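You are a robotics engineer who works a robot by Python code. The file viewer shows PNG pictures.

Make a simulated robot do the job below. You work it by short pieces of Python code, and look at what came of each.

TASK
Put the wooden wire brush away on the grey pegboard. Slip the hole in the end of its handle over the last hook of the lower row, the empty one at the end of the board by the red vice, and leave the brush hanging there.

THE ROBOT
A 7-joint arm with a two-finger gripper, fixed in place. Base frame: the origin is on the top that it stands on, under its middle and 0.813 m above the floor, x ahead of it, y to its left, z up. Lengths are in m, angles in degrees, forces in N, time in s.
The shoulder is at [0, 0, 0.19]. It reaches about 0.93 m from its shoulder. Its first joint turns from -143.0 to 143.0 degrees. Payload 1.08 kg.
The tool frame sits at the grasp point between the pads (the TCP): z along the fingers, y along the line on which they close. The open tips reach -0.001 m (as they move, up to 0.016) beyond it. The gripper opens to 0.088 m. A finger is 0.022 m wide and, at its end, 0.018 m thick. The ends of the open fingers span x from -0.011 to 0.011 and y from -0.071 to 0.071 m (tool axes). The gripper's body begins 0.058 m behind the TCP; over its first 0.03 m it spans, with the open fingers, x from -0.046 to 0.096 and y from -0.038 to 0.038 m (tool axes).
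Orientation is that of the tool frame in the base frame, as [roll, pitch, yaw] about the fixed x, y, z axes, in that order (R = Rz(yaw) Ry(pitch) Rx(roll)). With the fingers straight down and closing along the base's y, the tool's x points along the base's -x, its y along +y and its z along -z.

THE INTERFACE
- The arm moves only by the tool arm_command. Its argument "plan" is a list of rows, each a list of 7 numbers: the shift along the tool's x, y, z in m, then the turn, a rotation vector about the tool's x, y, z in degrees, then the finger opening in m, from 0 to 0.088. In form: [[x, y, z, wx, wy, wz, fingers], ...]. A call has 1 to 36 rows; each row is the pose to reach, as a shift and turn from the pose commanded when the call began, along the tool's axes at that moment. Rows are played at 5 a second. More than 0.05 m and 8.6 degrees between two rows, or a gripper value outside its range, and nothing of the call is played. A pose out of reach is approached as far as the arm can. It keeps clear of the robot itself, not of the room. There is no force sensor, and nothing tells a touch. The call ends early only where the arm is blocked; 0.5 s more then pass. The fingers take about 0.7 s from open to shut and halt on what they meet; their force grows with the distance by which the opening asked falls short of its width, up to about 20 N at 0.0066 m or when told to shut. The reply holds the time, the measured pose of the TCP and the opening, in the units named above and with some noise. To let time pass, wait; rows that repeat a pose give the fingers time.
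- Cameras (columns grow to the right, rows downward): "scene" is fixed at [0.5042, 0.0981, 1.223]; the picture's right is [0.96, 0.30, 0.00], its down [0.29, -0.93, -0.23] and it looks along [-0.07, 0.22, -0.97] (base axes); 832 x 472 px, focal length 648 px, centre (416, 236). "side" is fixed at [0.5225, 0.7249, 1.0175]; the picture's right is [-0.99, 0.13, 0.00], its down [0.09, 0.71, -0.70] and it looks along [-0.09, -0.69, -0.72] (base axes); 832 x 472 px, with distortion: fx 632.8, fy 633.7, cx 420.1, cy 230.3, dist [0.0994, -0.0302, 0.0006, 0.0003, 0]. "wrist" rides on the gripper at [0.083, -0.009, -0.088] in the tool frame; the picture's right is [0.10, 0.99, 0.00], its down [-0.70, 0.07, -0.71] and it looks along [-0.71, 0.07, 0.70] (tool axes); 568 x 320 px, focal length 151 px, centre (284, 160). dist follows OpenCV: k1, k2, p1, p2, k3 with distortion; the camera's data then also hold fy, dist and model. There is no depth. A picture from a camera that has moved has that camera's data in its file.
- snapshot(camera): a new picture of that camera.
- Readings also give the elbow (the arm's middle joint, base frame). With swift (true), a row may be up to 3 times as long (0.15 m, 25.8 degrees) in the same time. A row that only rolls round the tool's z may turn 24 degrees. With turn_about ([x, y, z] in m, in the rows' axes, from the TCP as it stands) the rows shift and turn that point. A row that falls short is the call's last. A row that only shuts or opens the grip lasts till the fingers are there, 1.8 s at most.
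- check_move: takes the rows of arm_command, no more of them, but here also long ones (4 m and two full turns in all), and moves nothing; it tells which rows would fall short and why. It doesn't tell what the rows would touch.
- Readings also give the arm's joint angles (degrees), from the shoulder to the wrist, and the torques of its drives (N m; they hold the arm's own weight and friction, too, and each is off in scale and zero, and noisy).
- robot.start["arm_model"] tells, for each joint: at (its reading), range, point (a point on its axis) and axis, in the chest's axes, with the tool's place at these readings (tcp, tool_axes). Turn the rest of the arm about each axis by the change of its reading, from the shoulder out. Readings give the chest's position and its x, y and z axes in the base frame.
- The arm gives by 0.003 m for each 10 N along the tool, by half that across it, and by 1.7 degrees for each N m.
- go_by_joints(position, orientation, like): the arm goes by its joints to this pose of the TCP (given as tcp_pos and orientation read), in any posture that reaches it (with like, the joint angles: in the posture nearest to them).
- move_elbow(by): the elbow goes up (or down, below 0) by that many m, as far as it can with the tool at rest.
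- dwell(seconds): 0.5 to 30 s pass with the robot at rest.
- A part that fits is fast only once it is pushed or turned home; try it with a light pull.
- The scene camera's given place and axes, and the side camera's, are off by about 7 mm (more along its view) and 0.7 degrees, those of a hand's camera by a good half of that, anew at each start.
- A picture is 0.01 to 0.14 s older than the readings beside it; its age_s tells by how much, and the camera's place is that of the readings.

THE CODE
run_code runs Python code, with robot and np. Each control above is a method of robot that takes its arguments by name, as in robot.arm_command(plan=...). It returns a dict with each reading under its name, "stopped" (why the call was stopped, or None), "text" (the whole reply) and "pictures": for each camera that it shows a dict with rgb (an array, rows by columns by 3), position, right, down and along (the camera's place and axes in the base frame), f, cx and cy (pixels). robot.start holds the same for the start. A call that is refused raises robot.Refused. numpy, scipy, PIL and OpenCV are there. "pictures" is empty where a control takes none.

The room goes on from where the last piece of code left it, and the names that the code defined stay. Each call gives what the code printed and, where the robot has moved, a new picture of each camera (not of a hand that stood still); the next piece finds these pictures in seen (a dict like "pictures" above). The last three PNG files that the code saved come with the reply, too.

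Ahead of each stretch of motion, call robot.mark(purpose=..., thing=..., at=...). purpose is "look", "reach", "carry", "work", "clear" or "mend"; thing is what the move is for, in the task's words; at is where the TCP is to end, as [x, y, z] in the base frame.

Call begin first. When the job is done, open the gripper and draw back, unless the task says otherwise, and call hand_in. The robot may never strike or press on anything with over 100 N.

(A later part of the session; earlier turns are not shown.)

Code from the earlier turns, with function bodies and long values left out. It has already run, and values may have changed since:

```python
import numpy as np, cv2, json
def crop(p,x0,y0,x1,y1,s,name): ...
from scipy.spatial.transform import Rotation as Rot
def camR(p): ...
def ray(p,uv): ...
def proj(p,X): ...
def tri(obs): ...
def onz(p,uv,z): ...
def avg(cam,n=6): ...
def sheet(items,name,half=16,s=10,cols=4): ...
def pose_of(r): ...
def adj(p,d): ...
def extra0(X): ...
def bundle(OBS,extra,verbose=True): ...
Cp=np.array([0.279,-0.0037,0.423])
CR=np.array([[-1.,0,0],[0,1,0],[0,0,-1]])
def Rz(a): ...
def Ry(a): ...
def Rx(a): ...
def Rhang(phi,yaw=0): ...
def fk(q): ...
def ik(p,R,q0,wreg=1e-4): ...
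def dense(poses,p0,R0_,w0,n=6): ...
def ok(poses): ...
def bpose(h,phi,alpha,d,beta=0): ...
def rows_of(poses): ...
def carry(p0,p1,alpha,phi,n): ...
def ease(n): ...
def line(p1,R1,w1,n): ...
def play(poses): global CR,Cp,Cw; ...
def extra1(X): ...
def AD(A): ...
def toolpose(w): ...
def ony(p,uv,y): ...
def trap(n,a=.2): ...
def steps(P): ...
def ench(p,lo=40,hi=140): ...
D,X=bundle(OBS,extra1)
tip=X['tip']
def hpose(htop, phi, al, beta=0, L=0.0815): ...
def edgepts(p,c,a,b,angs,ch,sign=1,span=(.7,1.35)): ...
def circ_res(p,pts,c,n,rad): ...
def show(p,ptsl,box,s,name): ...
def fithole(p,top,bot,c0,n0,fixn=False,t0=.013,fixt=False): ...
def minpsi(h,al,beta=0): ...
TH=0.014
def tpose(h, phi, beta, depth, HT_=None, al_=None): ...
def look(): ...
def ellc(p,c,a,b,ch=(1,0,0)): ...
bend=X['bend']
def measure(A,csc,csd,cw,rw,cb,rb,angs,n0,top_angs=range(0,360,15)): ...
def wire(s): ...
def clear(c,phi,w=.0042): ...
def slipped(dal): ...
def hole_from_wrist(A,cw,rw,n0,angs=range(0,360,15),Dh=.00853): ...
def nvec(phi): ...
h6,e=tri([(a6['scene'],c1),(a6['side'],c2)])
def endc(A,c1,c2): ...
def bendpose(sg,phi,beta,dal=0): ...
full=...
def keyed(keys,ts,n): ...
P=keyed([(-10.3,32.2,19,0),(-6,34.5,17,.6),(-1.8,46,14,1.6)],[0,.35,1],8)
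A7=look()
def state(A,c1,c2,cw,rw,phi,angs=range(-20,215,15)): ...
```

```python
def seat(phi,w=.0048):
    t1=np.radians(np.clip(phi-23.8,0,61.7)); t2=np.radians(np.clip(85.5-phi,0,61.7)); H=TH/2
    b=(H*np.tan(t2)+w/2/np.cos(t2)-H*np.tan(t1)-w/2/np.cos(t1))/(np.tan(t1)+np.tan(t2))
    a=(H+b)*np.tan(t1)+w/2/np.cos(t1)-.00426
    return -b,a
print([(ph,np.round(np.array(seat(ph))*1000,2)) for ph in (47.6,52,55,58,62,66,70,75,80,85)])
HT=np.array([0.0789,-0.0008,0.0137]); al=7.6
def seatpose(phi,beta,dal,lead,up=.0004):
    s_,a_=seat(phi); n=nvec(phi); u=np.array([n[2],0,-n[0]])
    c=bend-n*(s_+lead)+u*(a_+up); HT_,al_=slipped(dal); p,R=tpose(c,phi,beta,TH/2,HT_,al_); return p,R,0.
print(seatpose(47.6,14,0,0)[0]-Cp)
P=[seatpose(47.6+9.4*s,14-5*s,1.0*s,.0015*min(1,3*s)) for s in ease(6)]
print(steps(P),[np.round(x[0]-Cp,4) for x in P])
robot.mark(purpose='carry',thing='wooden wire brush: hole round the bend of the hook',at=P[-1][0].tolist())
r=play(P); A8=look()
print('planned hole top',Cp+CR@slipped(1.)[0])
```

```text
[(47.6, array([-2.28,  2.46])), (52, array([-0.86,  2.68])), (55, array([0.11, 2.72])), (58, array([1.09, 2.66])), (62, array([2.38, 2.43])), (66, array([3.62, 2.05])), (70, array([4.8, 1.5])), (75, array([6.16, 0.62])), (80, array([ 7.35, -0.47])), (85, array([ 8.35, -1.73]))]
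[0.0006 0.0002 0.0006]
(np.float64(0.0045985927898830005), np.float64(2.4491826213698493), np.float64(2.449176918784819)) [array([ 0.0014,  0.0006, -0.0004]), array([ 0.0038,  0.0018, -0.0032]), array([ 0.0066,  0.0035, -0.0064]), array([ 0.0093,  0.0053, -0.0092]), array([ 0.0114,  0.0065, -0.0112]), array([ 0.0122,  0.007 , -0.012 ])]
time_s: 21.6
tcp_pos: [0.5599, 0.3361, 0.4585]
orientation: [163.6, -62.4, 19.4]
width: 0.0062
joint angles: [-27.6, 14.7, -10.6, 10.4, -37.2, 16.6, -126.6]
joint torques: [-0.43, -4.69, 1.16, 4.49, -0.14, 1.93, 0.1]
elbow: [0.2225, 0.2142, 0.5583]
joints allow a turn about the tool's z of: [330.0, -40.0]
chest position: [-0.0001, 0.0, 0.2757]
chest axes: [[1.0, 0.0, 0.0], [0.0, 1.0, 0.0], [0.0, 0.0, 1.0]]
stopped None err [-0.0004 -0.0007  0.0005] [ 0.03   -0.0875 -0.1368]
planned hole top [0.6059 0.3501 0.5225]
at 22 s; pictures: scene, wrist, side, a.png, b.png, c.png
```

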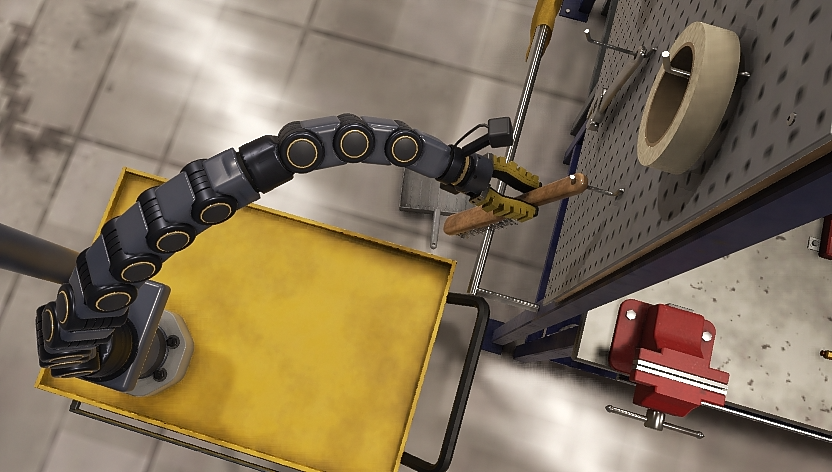

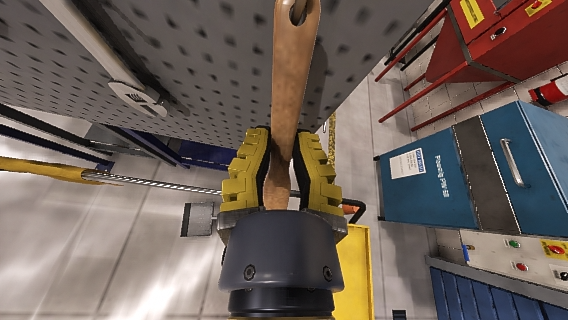

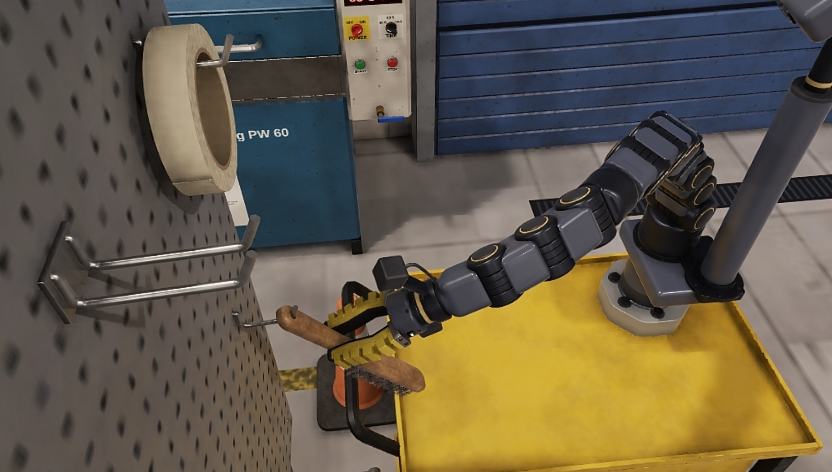

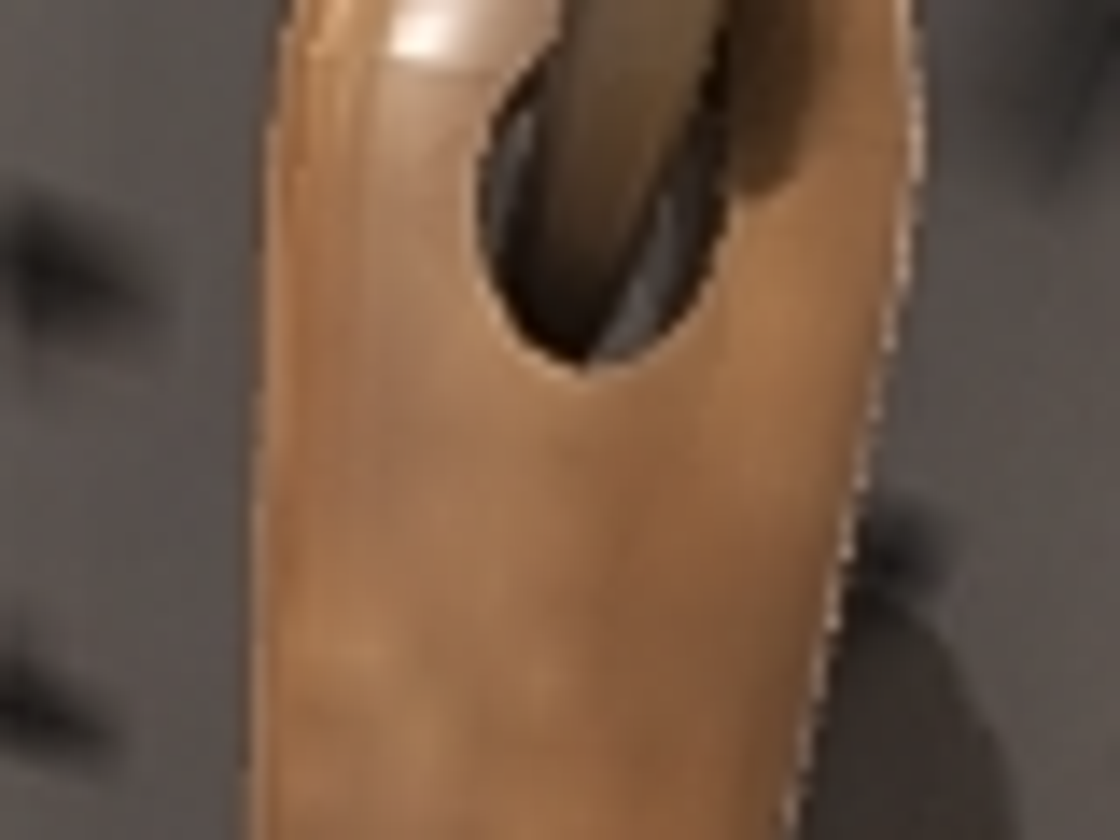

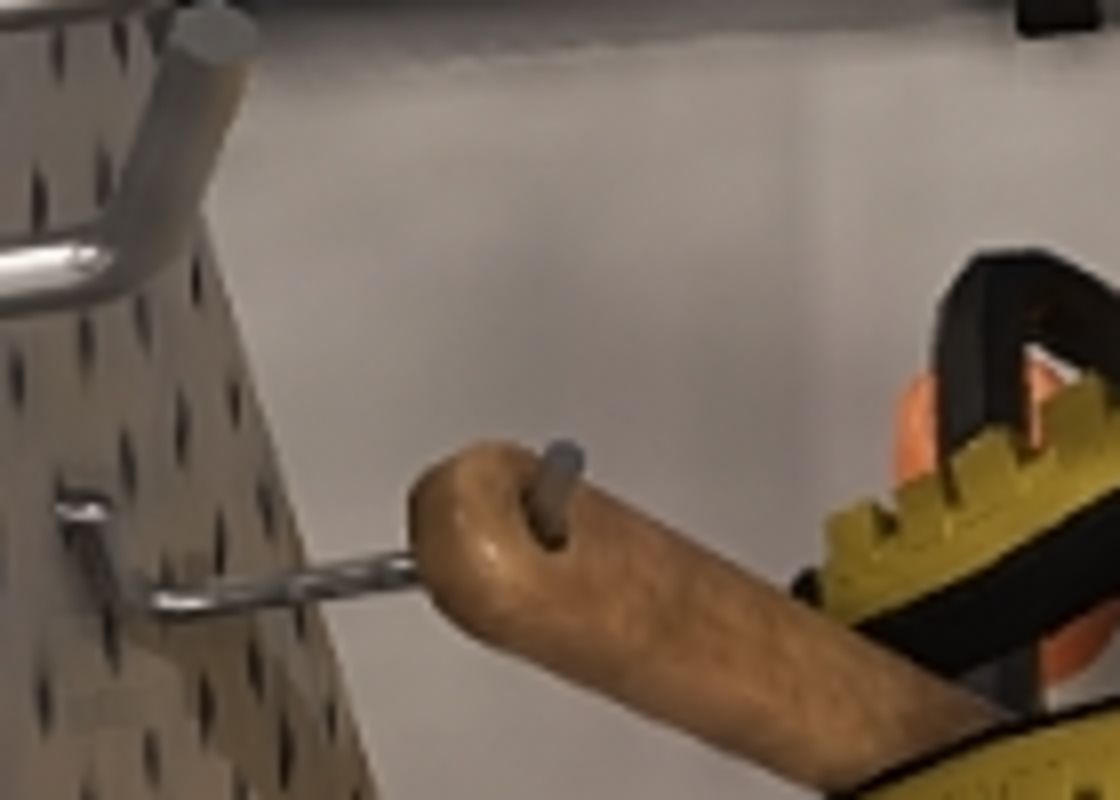

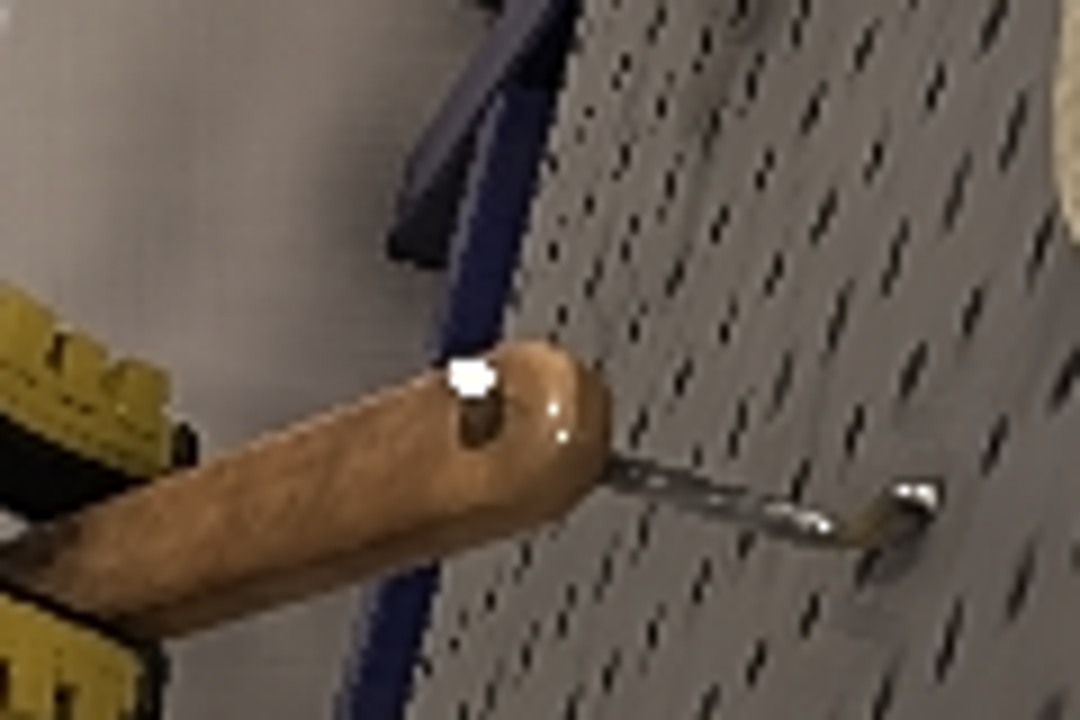

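```python
h8,al8,ph8=state(A8,(520+481/9,135+415/9),(225+545/8,250+517/8),(298,14.6),(9,11.9),57)
```

```text
top [0.6045 0.3499 0.5233] [0.0001, 0.0001] wrist [0.602  0.3499 0.5256] in tool [ 0.0796 -0.0007  0.0091] alpha 4.1 phi 59.7 n [-0.8632 -0.0037  0.5048]
centre-bend mm [ 2.3009 -0.0898  2.4831] along n 0.732363198836329 along u 3.3050130071654533 clear -1.1197855255349514
HT(cmd) [ 0.0792 -0.0007  0.0106] T-Cp in tool [ 0.0005  0.0001 -0.0015]
at 22 s; pictures: b.png, c.png, a.png
```

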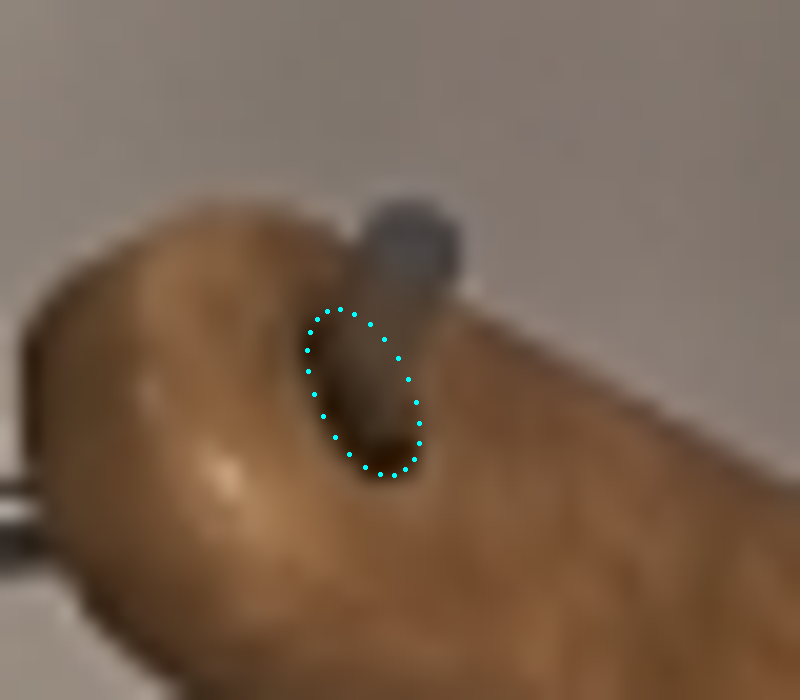

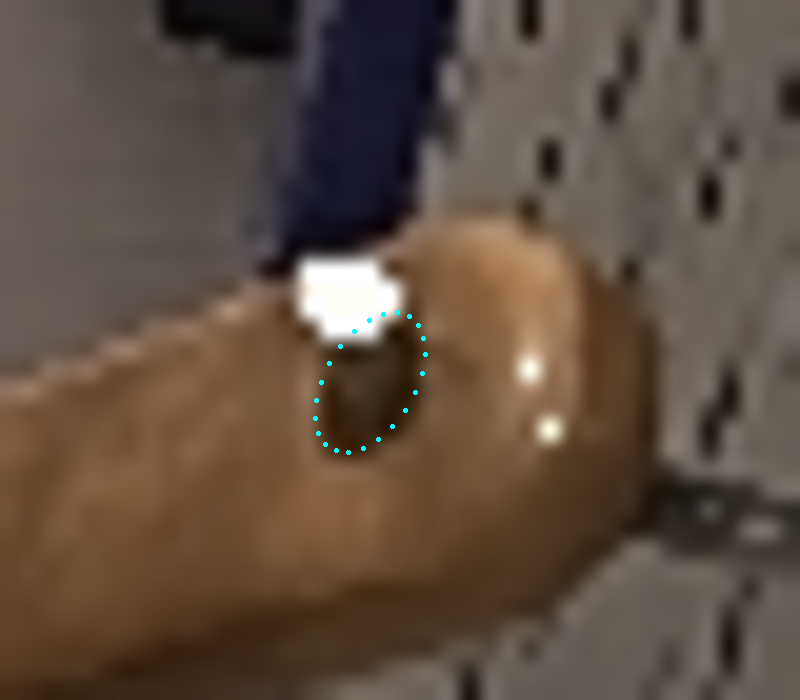

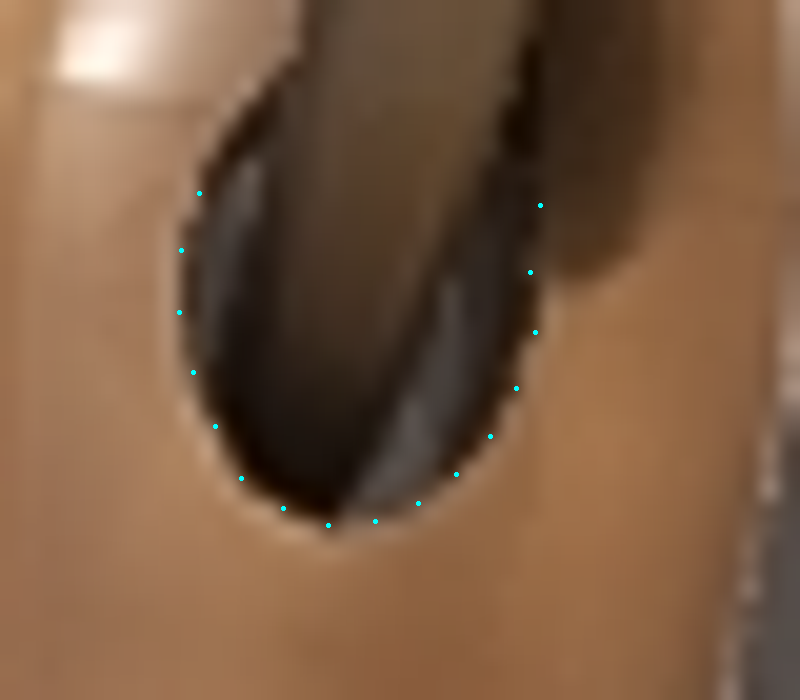

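```python
HT=np.array([0.0789,-0.0007,0.0106]); al=4.8
print(seatpose(58.8,9,0,-.0005,.0007)[0]-Cp,Rot.from_matrix(seatpose(58.8,9,0,0)[1]@CR.T).as_rotvec(degrees=True))
P=[seatpose(58.8+14.2*s,9-6*s,.8*s,-.0005+.002*min(1,3*s),.0009+.0003*s) for s in ease(7)]
print(steps(P),[np.round(x[0]-Cp,4) for x in P])
robot.mark(purpose='carry',thing='wooden wire brush: hole round the bend of the hook',at=P[-1][0].tolist())
r=play(P); A9=look()
print('planned hole top',Cp+CR@slipped(.8)[0])
```

```text
[0.0004 0.0002 0.0003] [-0.1496 -0.0222 -0.2385]
(np.float64(0.005806688282533514), np.float64(3.267922776270925), np.float64(3.2679136469747725)) [array([ 0.0016,  0.0006, -0.0004]), array([ 0.0048,  0.0017, -0.0029]), array([ 0.0094,  0.0034, -0.0061]), array([ 0.0137,  0.0052, -0.009 ]), array([ 0.0178,  0.0069, -0.0113]), array([ 0.0206,  0.008 , -0.0129]), array([ 0.0217,  0.0084, -0.0134])]
time_s: 23.3
tcp_pos: [0.5833, 0.3464, 0.444]
orientation: [167.5, -76.8, 13.0]
width: 0.0064
joint angles: [-13.2, 16.1, -21.4, 9.6, -49.5, 15.1, -99.2]
joint torques: [-0.36, -3.61, 1.21, 0.85, -0.34, -0.01, 0.06]
elbow: [0.2342, 0.2232, 0.5123]
joints allow a turn about the tool's z of: [320.0, -80.0]
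chest position: [-0.0001, 0.0, 0.2757]
chest axes: [[1.0, 0.0, 0.0], [0.0, 1.0, 0.0], [0.0, 0.0, 1.0]]
stopped None err [ 0.0013  0.0012 -0.0007] [ 0.0377 -0.1236 -0.0514]
planned hole top [0.609  0.3501 0.5194]
at 23 s; pictures: scene, wrist, side, a.png, b.png, c.png
```

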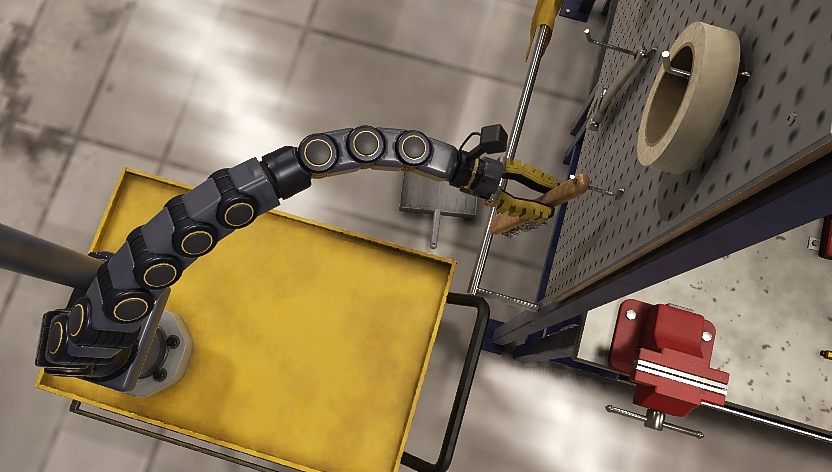

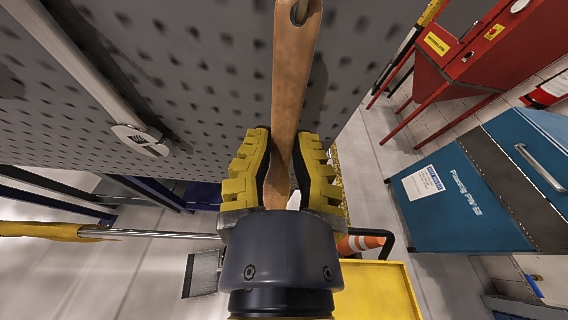

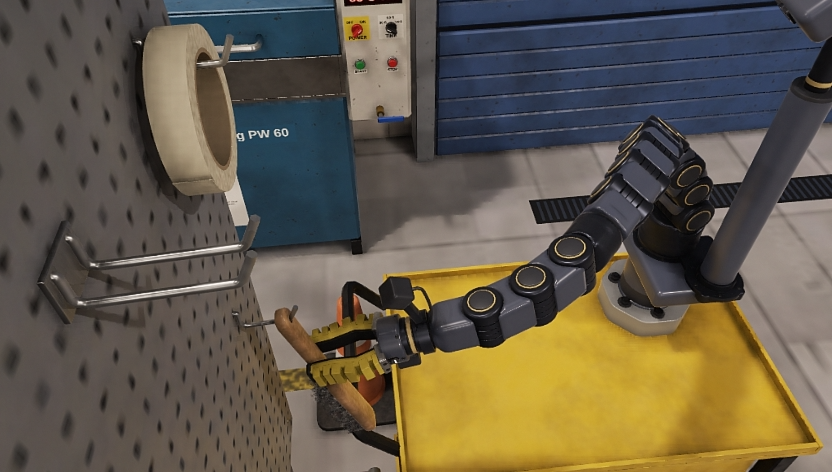

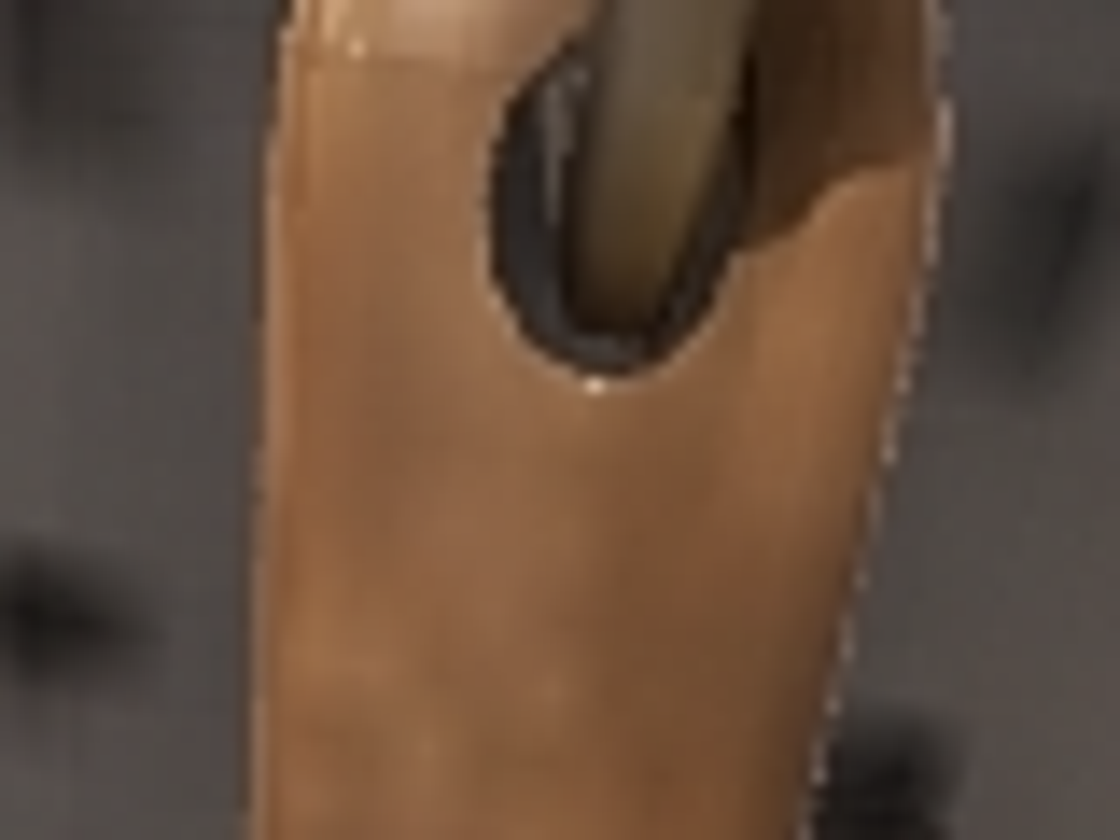

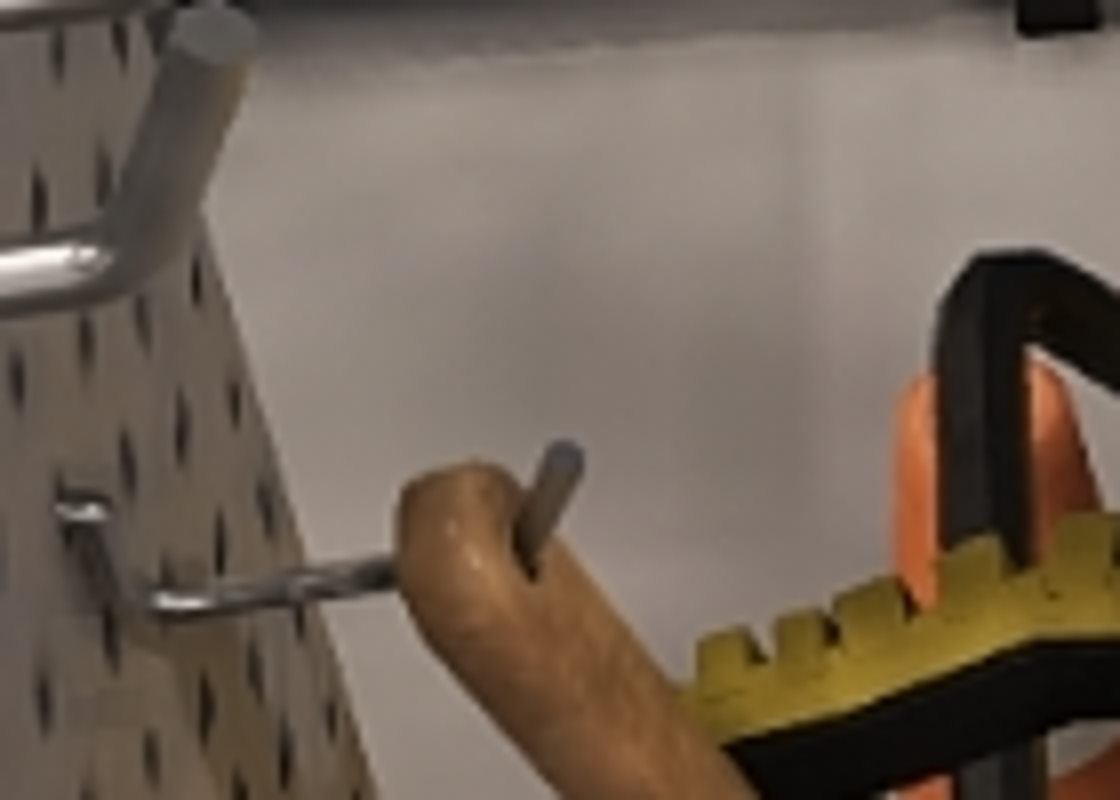

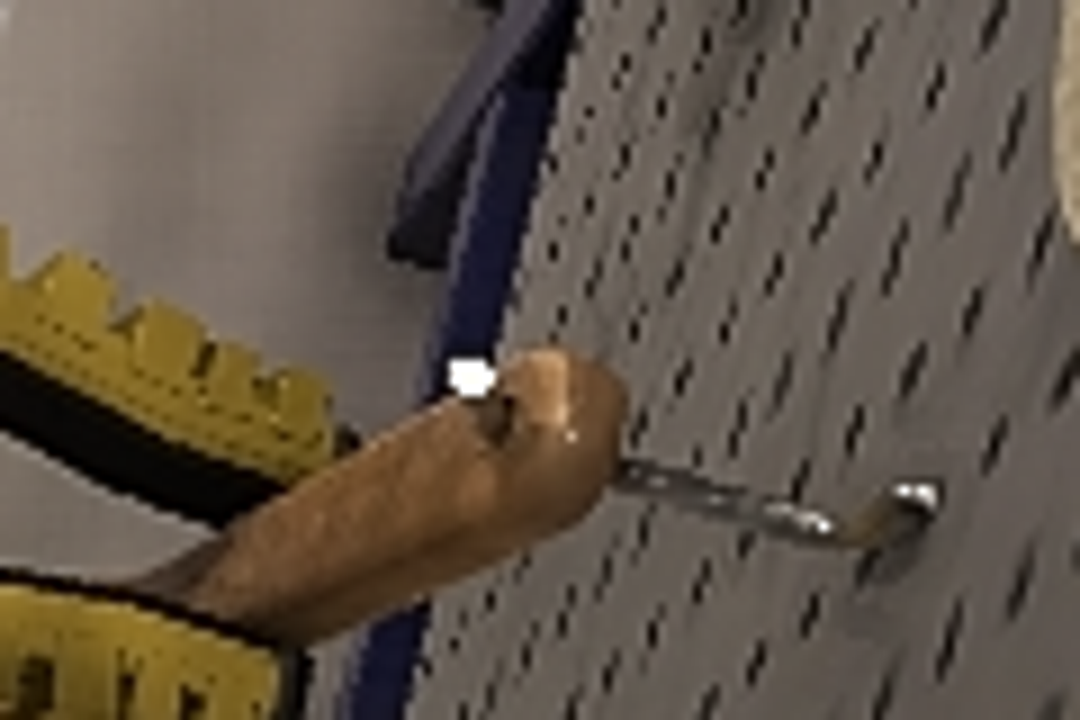

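```python
h9,al9,ph9=state(A9,(520+499/9,135+425/9),(225+526/8,250+545/8),(299.3,14.7),(9.3,12.2),74,range(20,230,15))
crop(A9['side'],225,270,445,472,5,'b.png')
a9=AD(A9)
print('board',ony(a9['side'],(232.3,312.3),tip[1]), 'root',X['root'])
```

```text
top [0.6074 0.3508 0.5193] [0.0001, 0.0001] wrist [0.6063 0.3504 0.521 ] in tool [ 0.0795 -0.0004  0.007 ] alpha 2.6 phi 74.6 n [-0.964  0.     0.266]
centre-bend mm [5.9438 0.7102 0.1326] along n 5.694380317050668 along u 1.7089742508626908 clear 0.45774897760678024
HT(cmd) [ 0.0787 -0.0014  0.008 ] T-Cp in tool [ 0.0005 -0.0006 -0.0002]
board [0.6587 0.3502 0.5364] root [0.6543 0.3511 0.5144]
at 23 s; pictures: c.png, a.png, b.png
```

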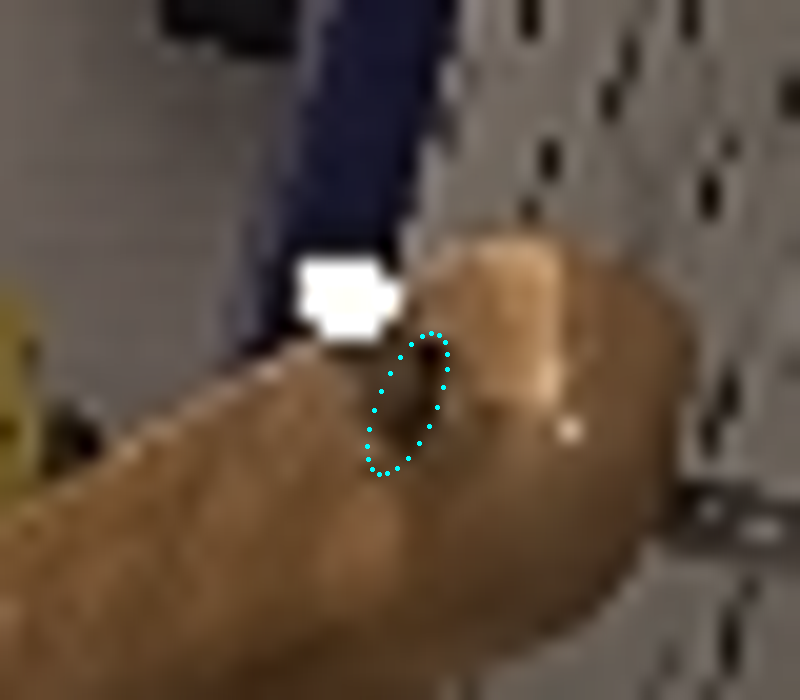

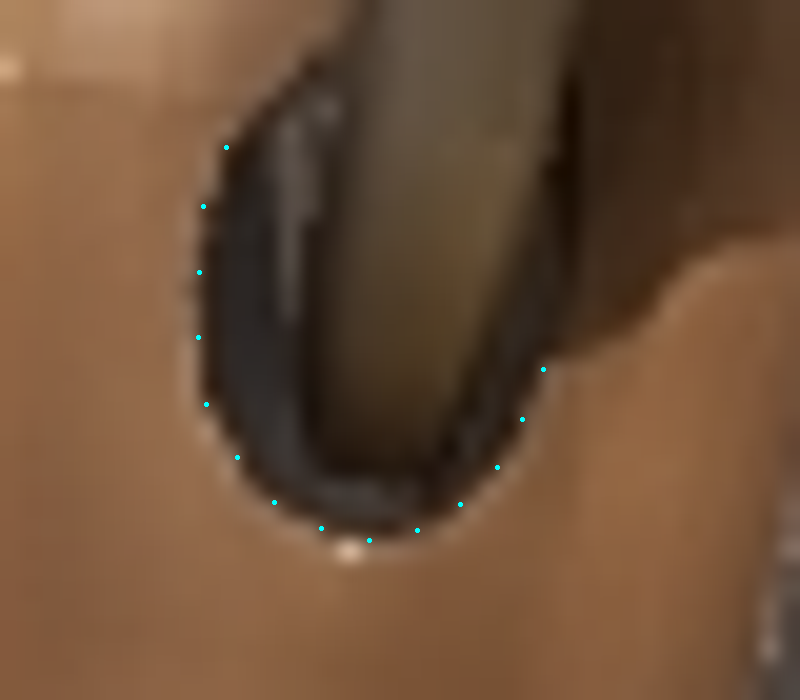

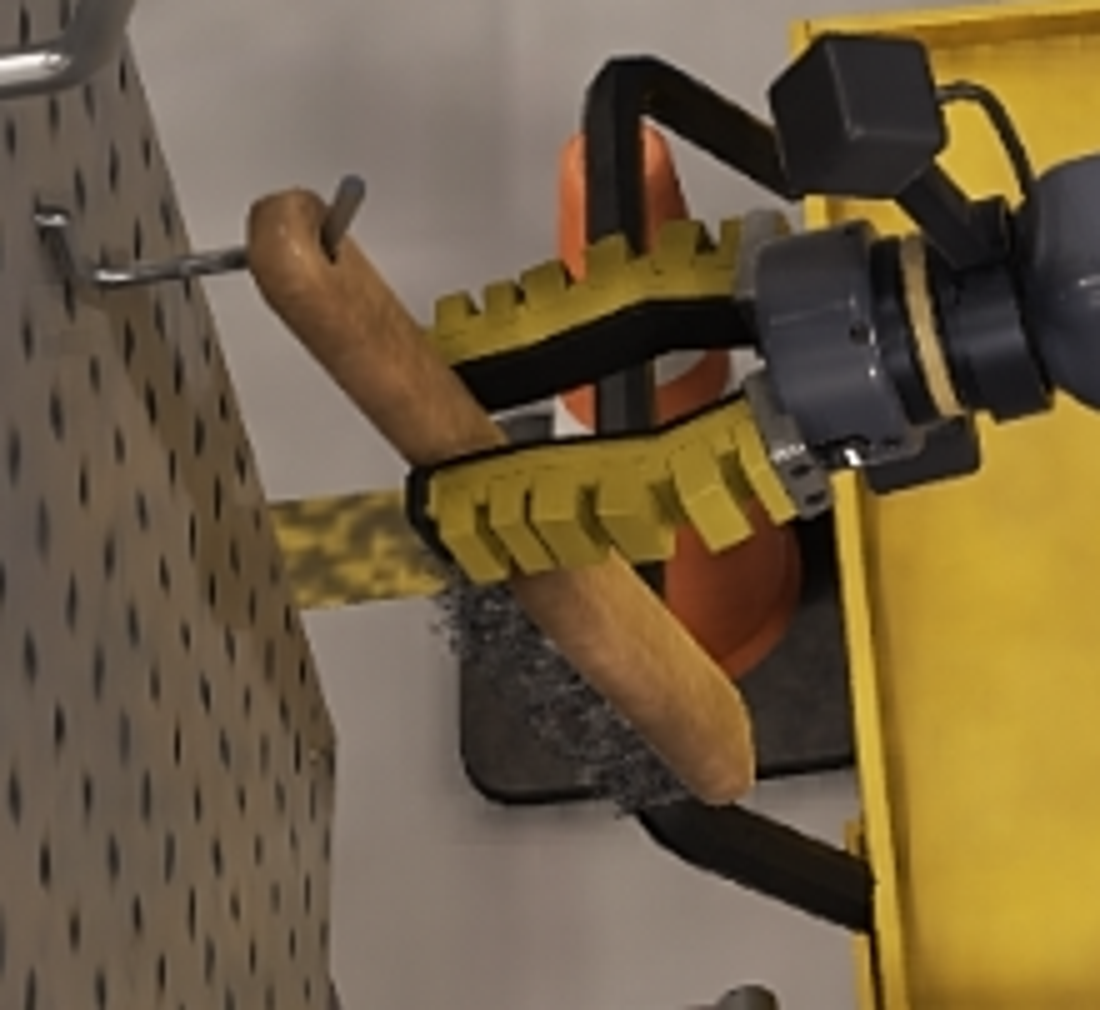

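```python
HT=np.array([0.0787,-0.0010,0.0077]); al=2.8
def shankpose(sg,phi,beta,up):
    p,R=tpose(wire(sg/1000)+np.array([0,0,up/1000]),phi,beta,TH/2); return p,R,0.
print(shankpose(6,74.2,3,.6)[0]-Cp,Rot.from_matrix(shankpose(6,74.2,3,.6)[1]@CR.T).as_rotvec(degrees=True))
K=np.array([(6,74.2,3,.6),(10.5,81,1.5,.4),(15.5,86.5,0,0),(17,87.5,0,-1.2)])
P=[shankpose(*[np.interp(s,[0,.45,.85,1],K[:,j]) for j in range(4)]) for s in ease(8)]
back=(P[-1][0]-np.array([.10,.02,0]),P[-1][1],.06)
t=ok(P+[back]); print(steps(P),t)
if t.startswith('every'):
    robot.mark(purpose='carry',thing='wooden wire brush: hang it on the hook',at=P[-1][0].tolist())
    r=play(P); A10=look(); crop(A10['side'],225,270,445,472,5,'b.png'); crop(A10['scene'],480,130,660,280,6,'c.png')
```

```text
[ 0.0003 -0.0003 -0.0001] [-0.0177 -0.0016 -0.0602]
(np.float64(0.006148939038382045), np.float64(2.899123407561601), np.float64(2.8991226333127416)) every row is in reach
time_s: 25.3
tcp_pos: [0.6102, 0.3483, 0.4374]
orientation: [48.0, -89.9, 132.1]
width: 0.0064
joint angles: [0.8, 20.9, -29.0, 4.6, -69.5, 17.6, -86.2]
joint torques: [0.06, -3.26, 3.59, 1.74, -0.37, 1.01, 0.15]
elbow: [0.2708, 0.2079, 0.4465]
joints allow a turn about the tool's z of: [310.0, -110.0]
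chest position: [-0.0001, 0.0, 0.2757]
chest axes: [[1.0, 0.0, 0.0], [0.0, 1.0, 0.0], [0.0, 0.0, 1.0]]
stopped None err [-0.0007 -0.0008  0.001 ] [-0.0745  0.233   0.0998]
at 25 s; pictures: scene, wrist, side, a.png, b.png, c.png
```

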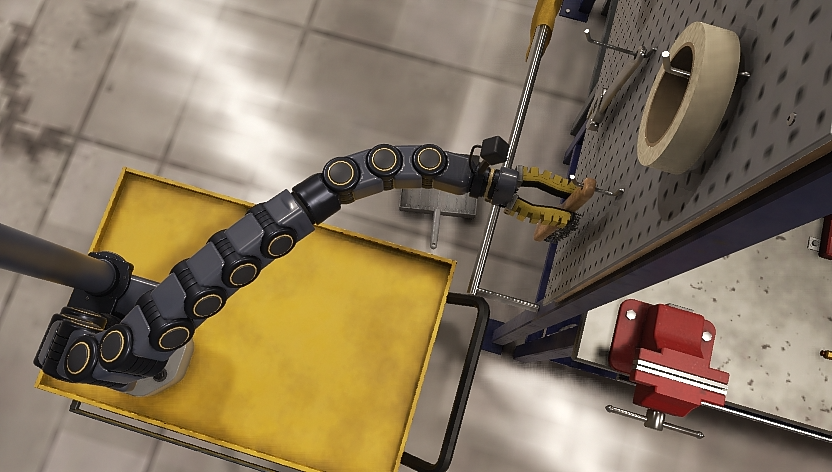

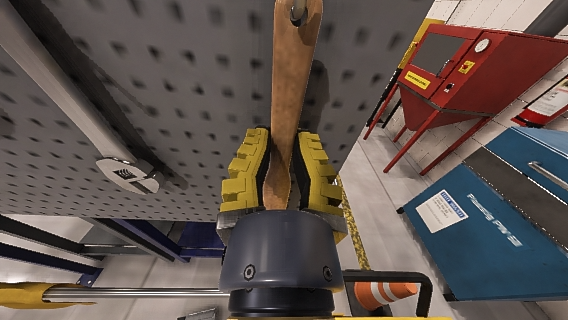

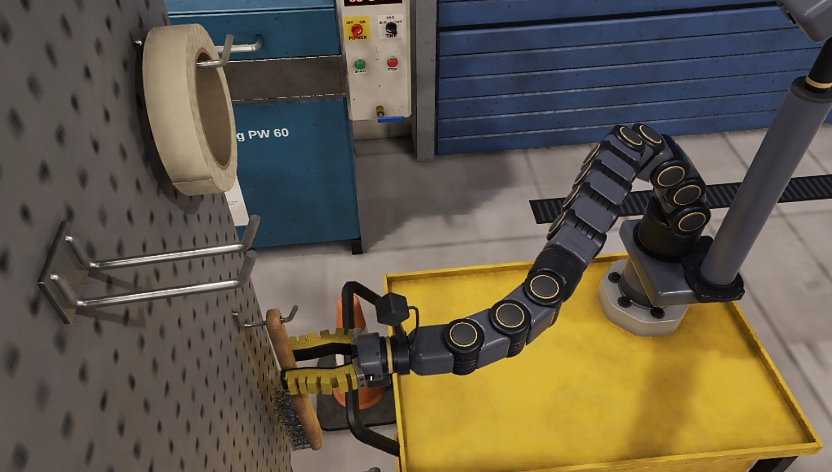

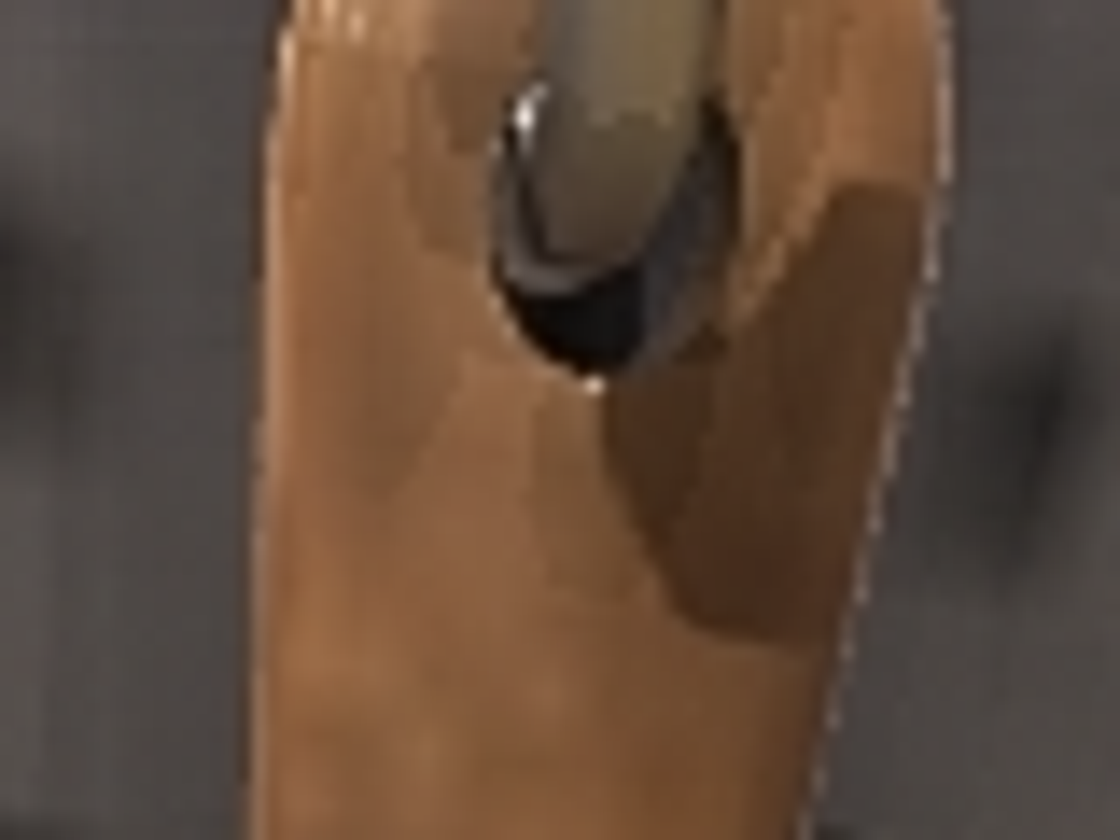

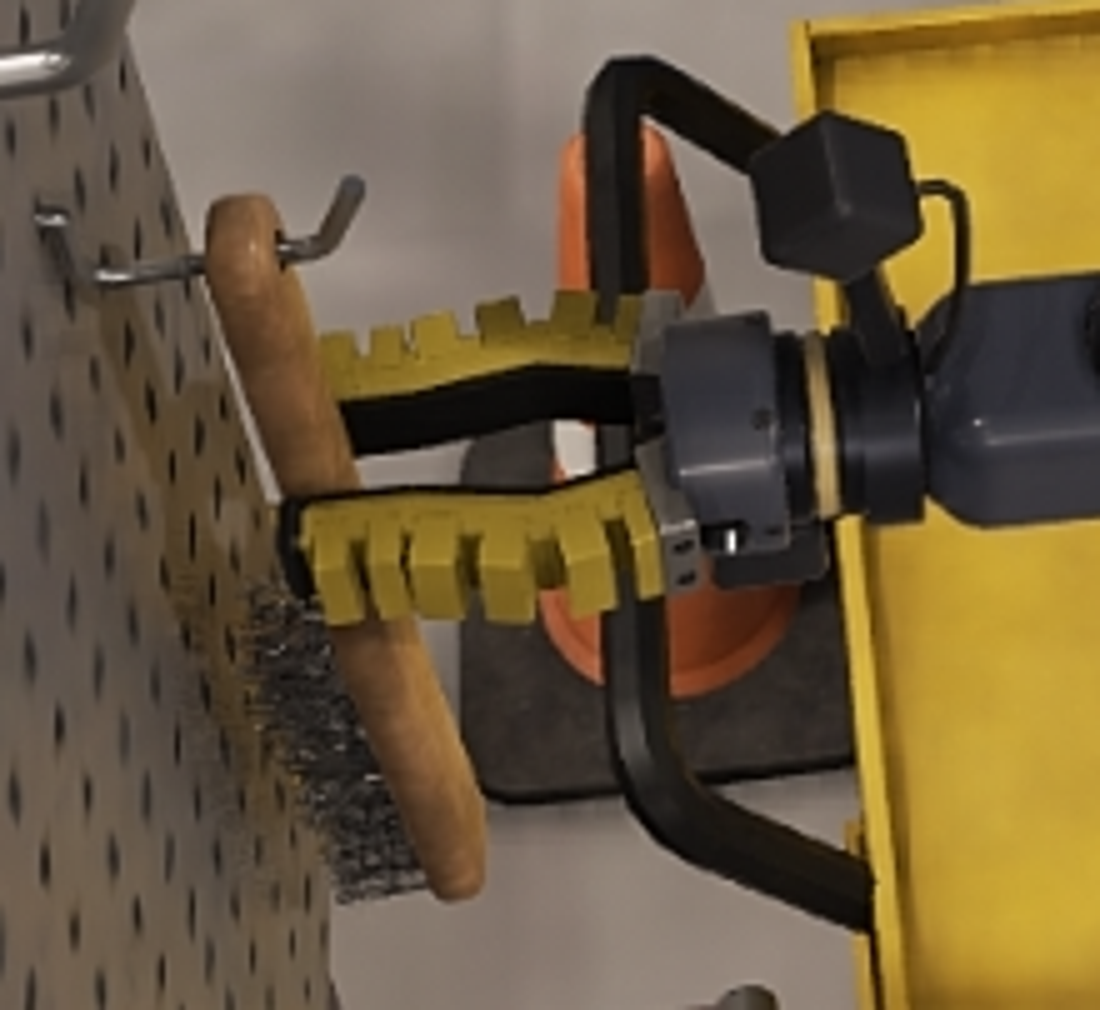

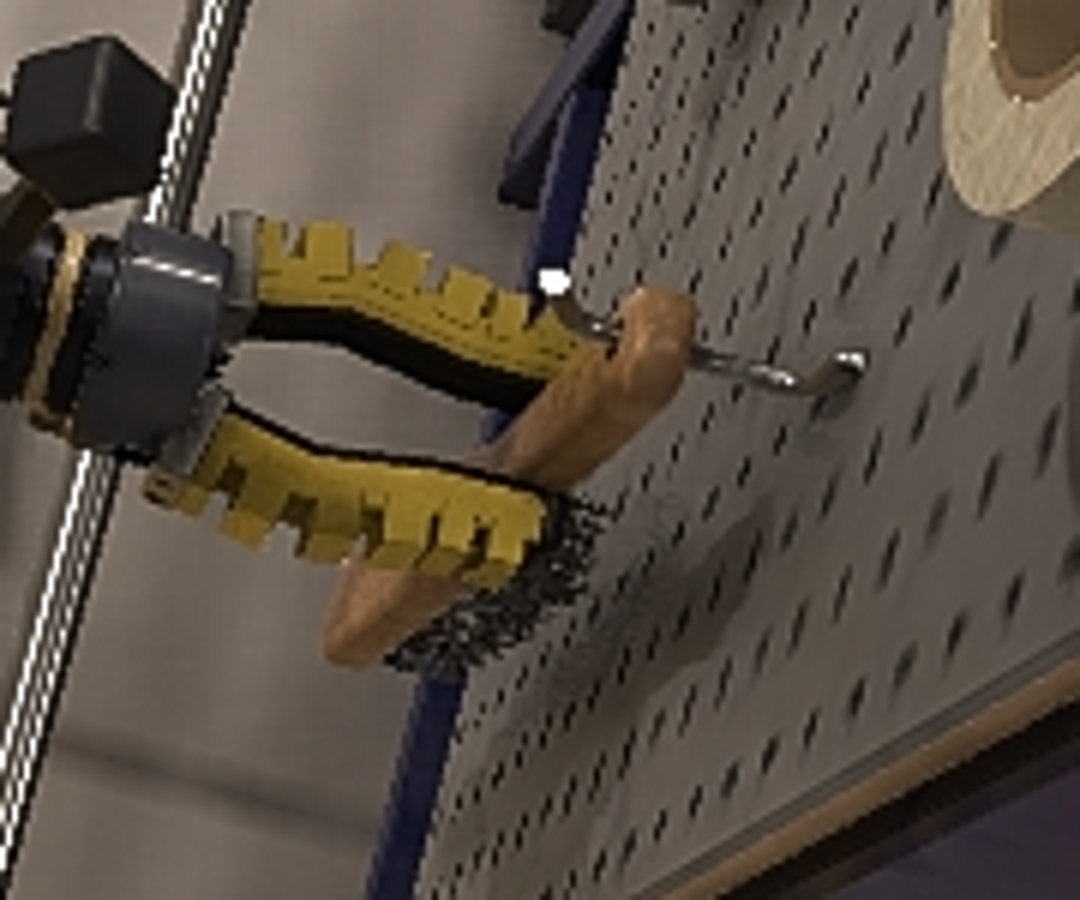

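```python
pb=Cp-np.array([.13,.015,0])
P=[(Cp.copy(),CR.copy(),.055)]+[(Cp+(pb-Cp)*s,CR.copy(),.055+.033*s) for s in ease(8)]
t=ok(P); print(t)
if t.startswith('every'):
    robot.mark(purpose='clear',thing='wooden wire brush',at=pb.tolist())
    r=play(P); A11={c:avg(c,3) for c in ('scene','side','wrist')}
    crop(A11['wrist'],184,0,384,200,5,'a.png'); crop(A11['side'],225,270,445,472,5,'b.png'); crop(A11['scene'],480,130,660,280,6,'c.png')
```

```text
every row is in reach
time_s: 28.0
tcp_pos: [0.4819, 0.3342, 0.437]
orientation: [-4.3, -89.7, -175.8]
width: 0.0868
joint angles: [-25.0, 9.4, -29.6, 20.7, -67.2, 13.2, -49.5]
joint torques: [-0.66, -5.7, 3.27, -2.03, -0.65, 0.42, 0.02]
elbow: [0.1141, 0.2526, 0.5038]
joints allow a turn about the tool's z of: [230.0, -130.0]
chest position: [-0.0001, 0.0, 0.2757]
chest axes: [[1.0, 0.0, 0.0], [0.0, 1.0, 0.0], [0.0, 0.0, 1.0]]
stopped None err [0.001  0.0001 0.0006] [ 0.0225  0.0008 -0.0999]
at 28 s; pictures: scene, wrist, side, a.png, b.png, c.png
```

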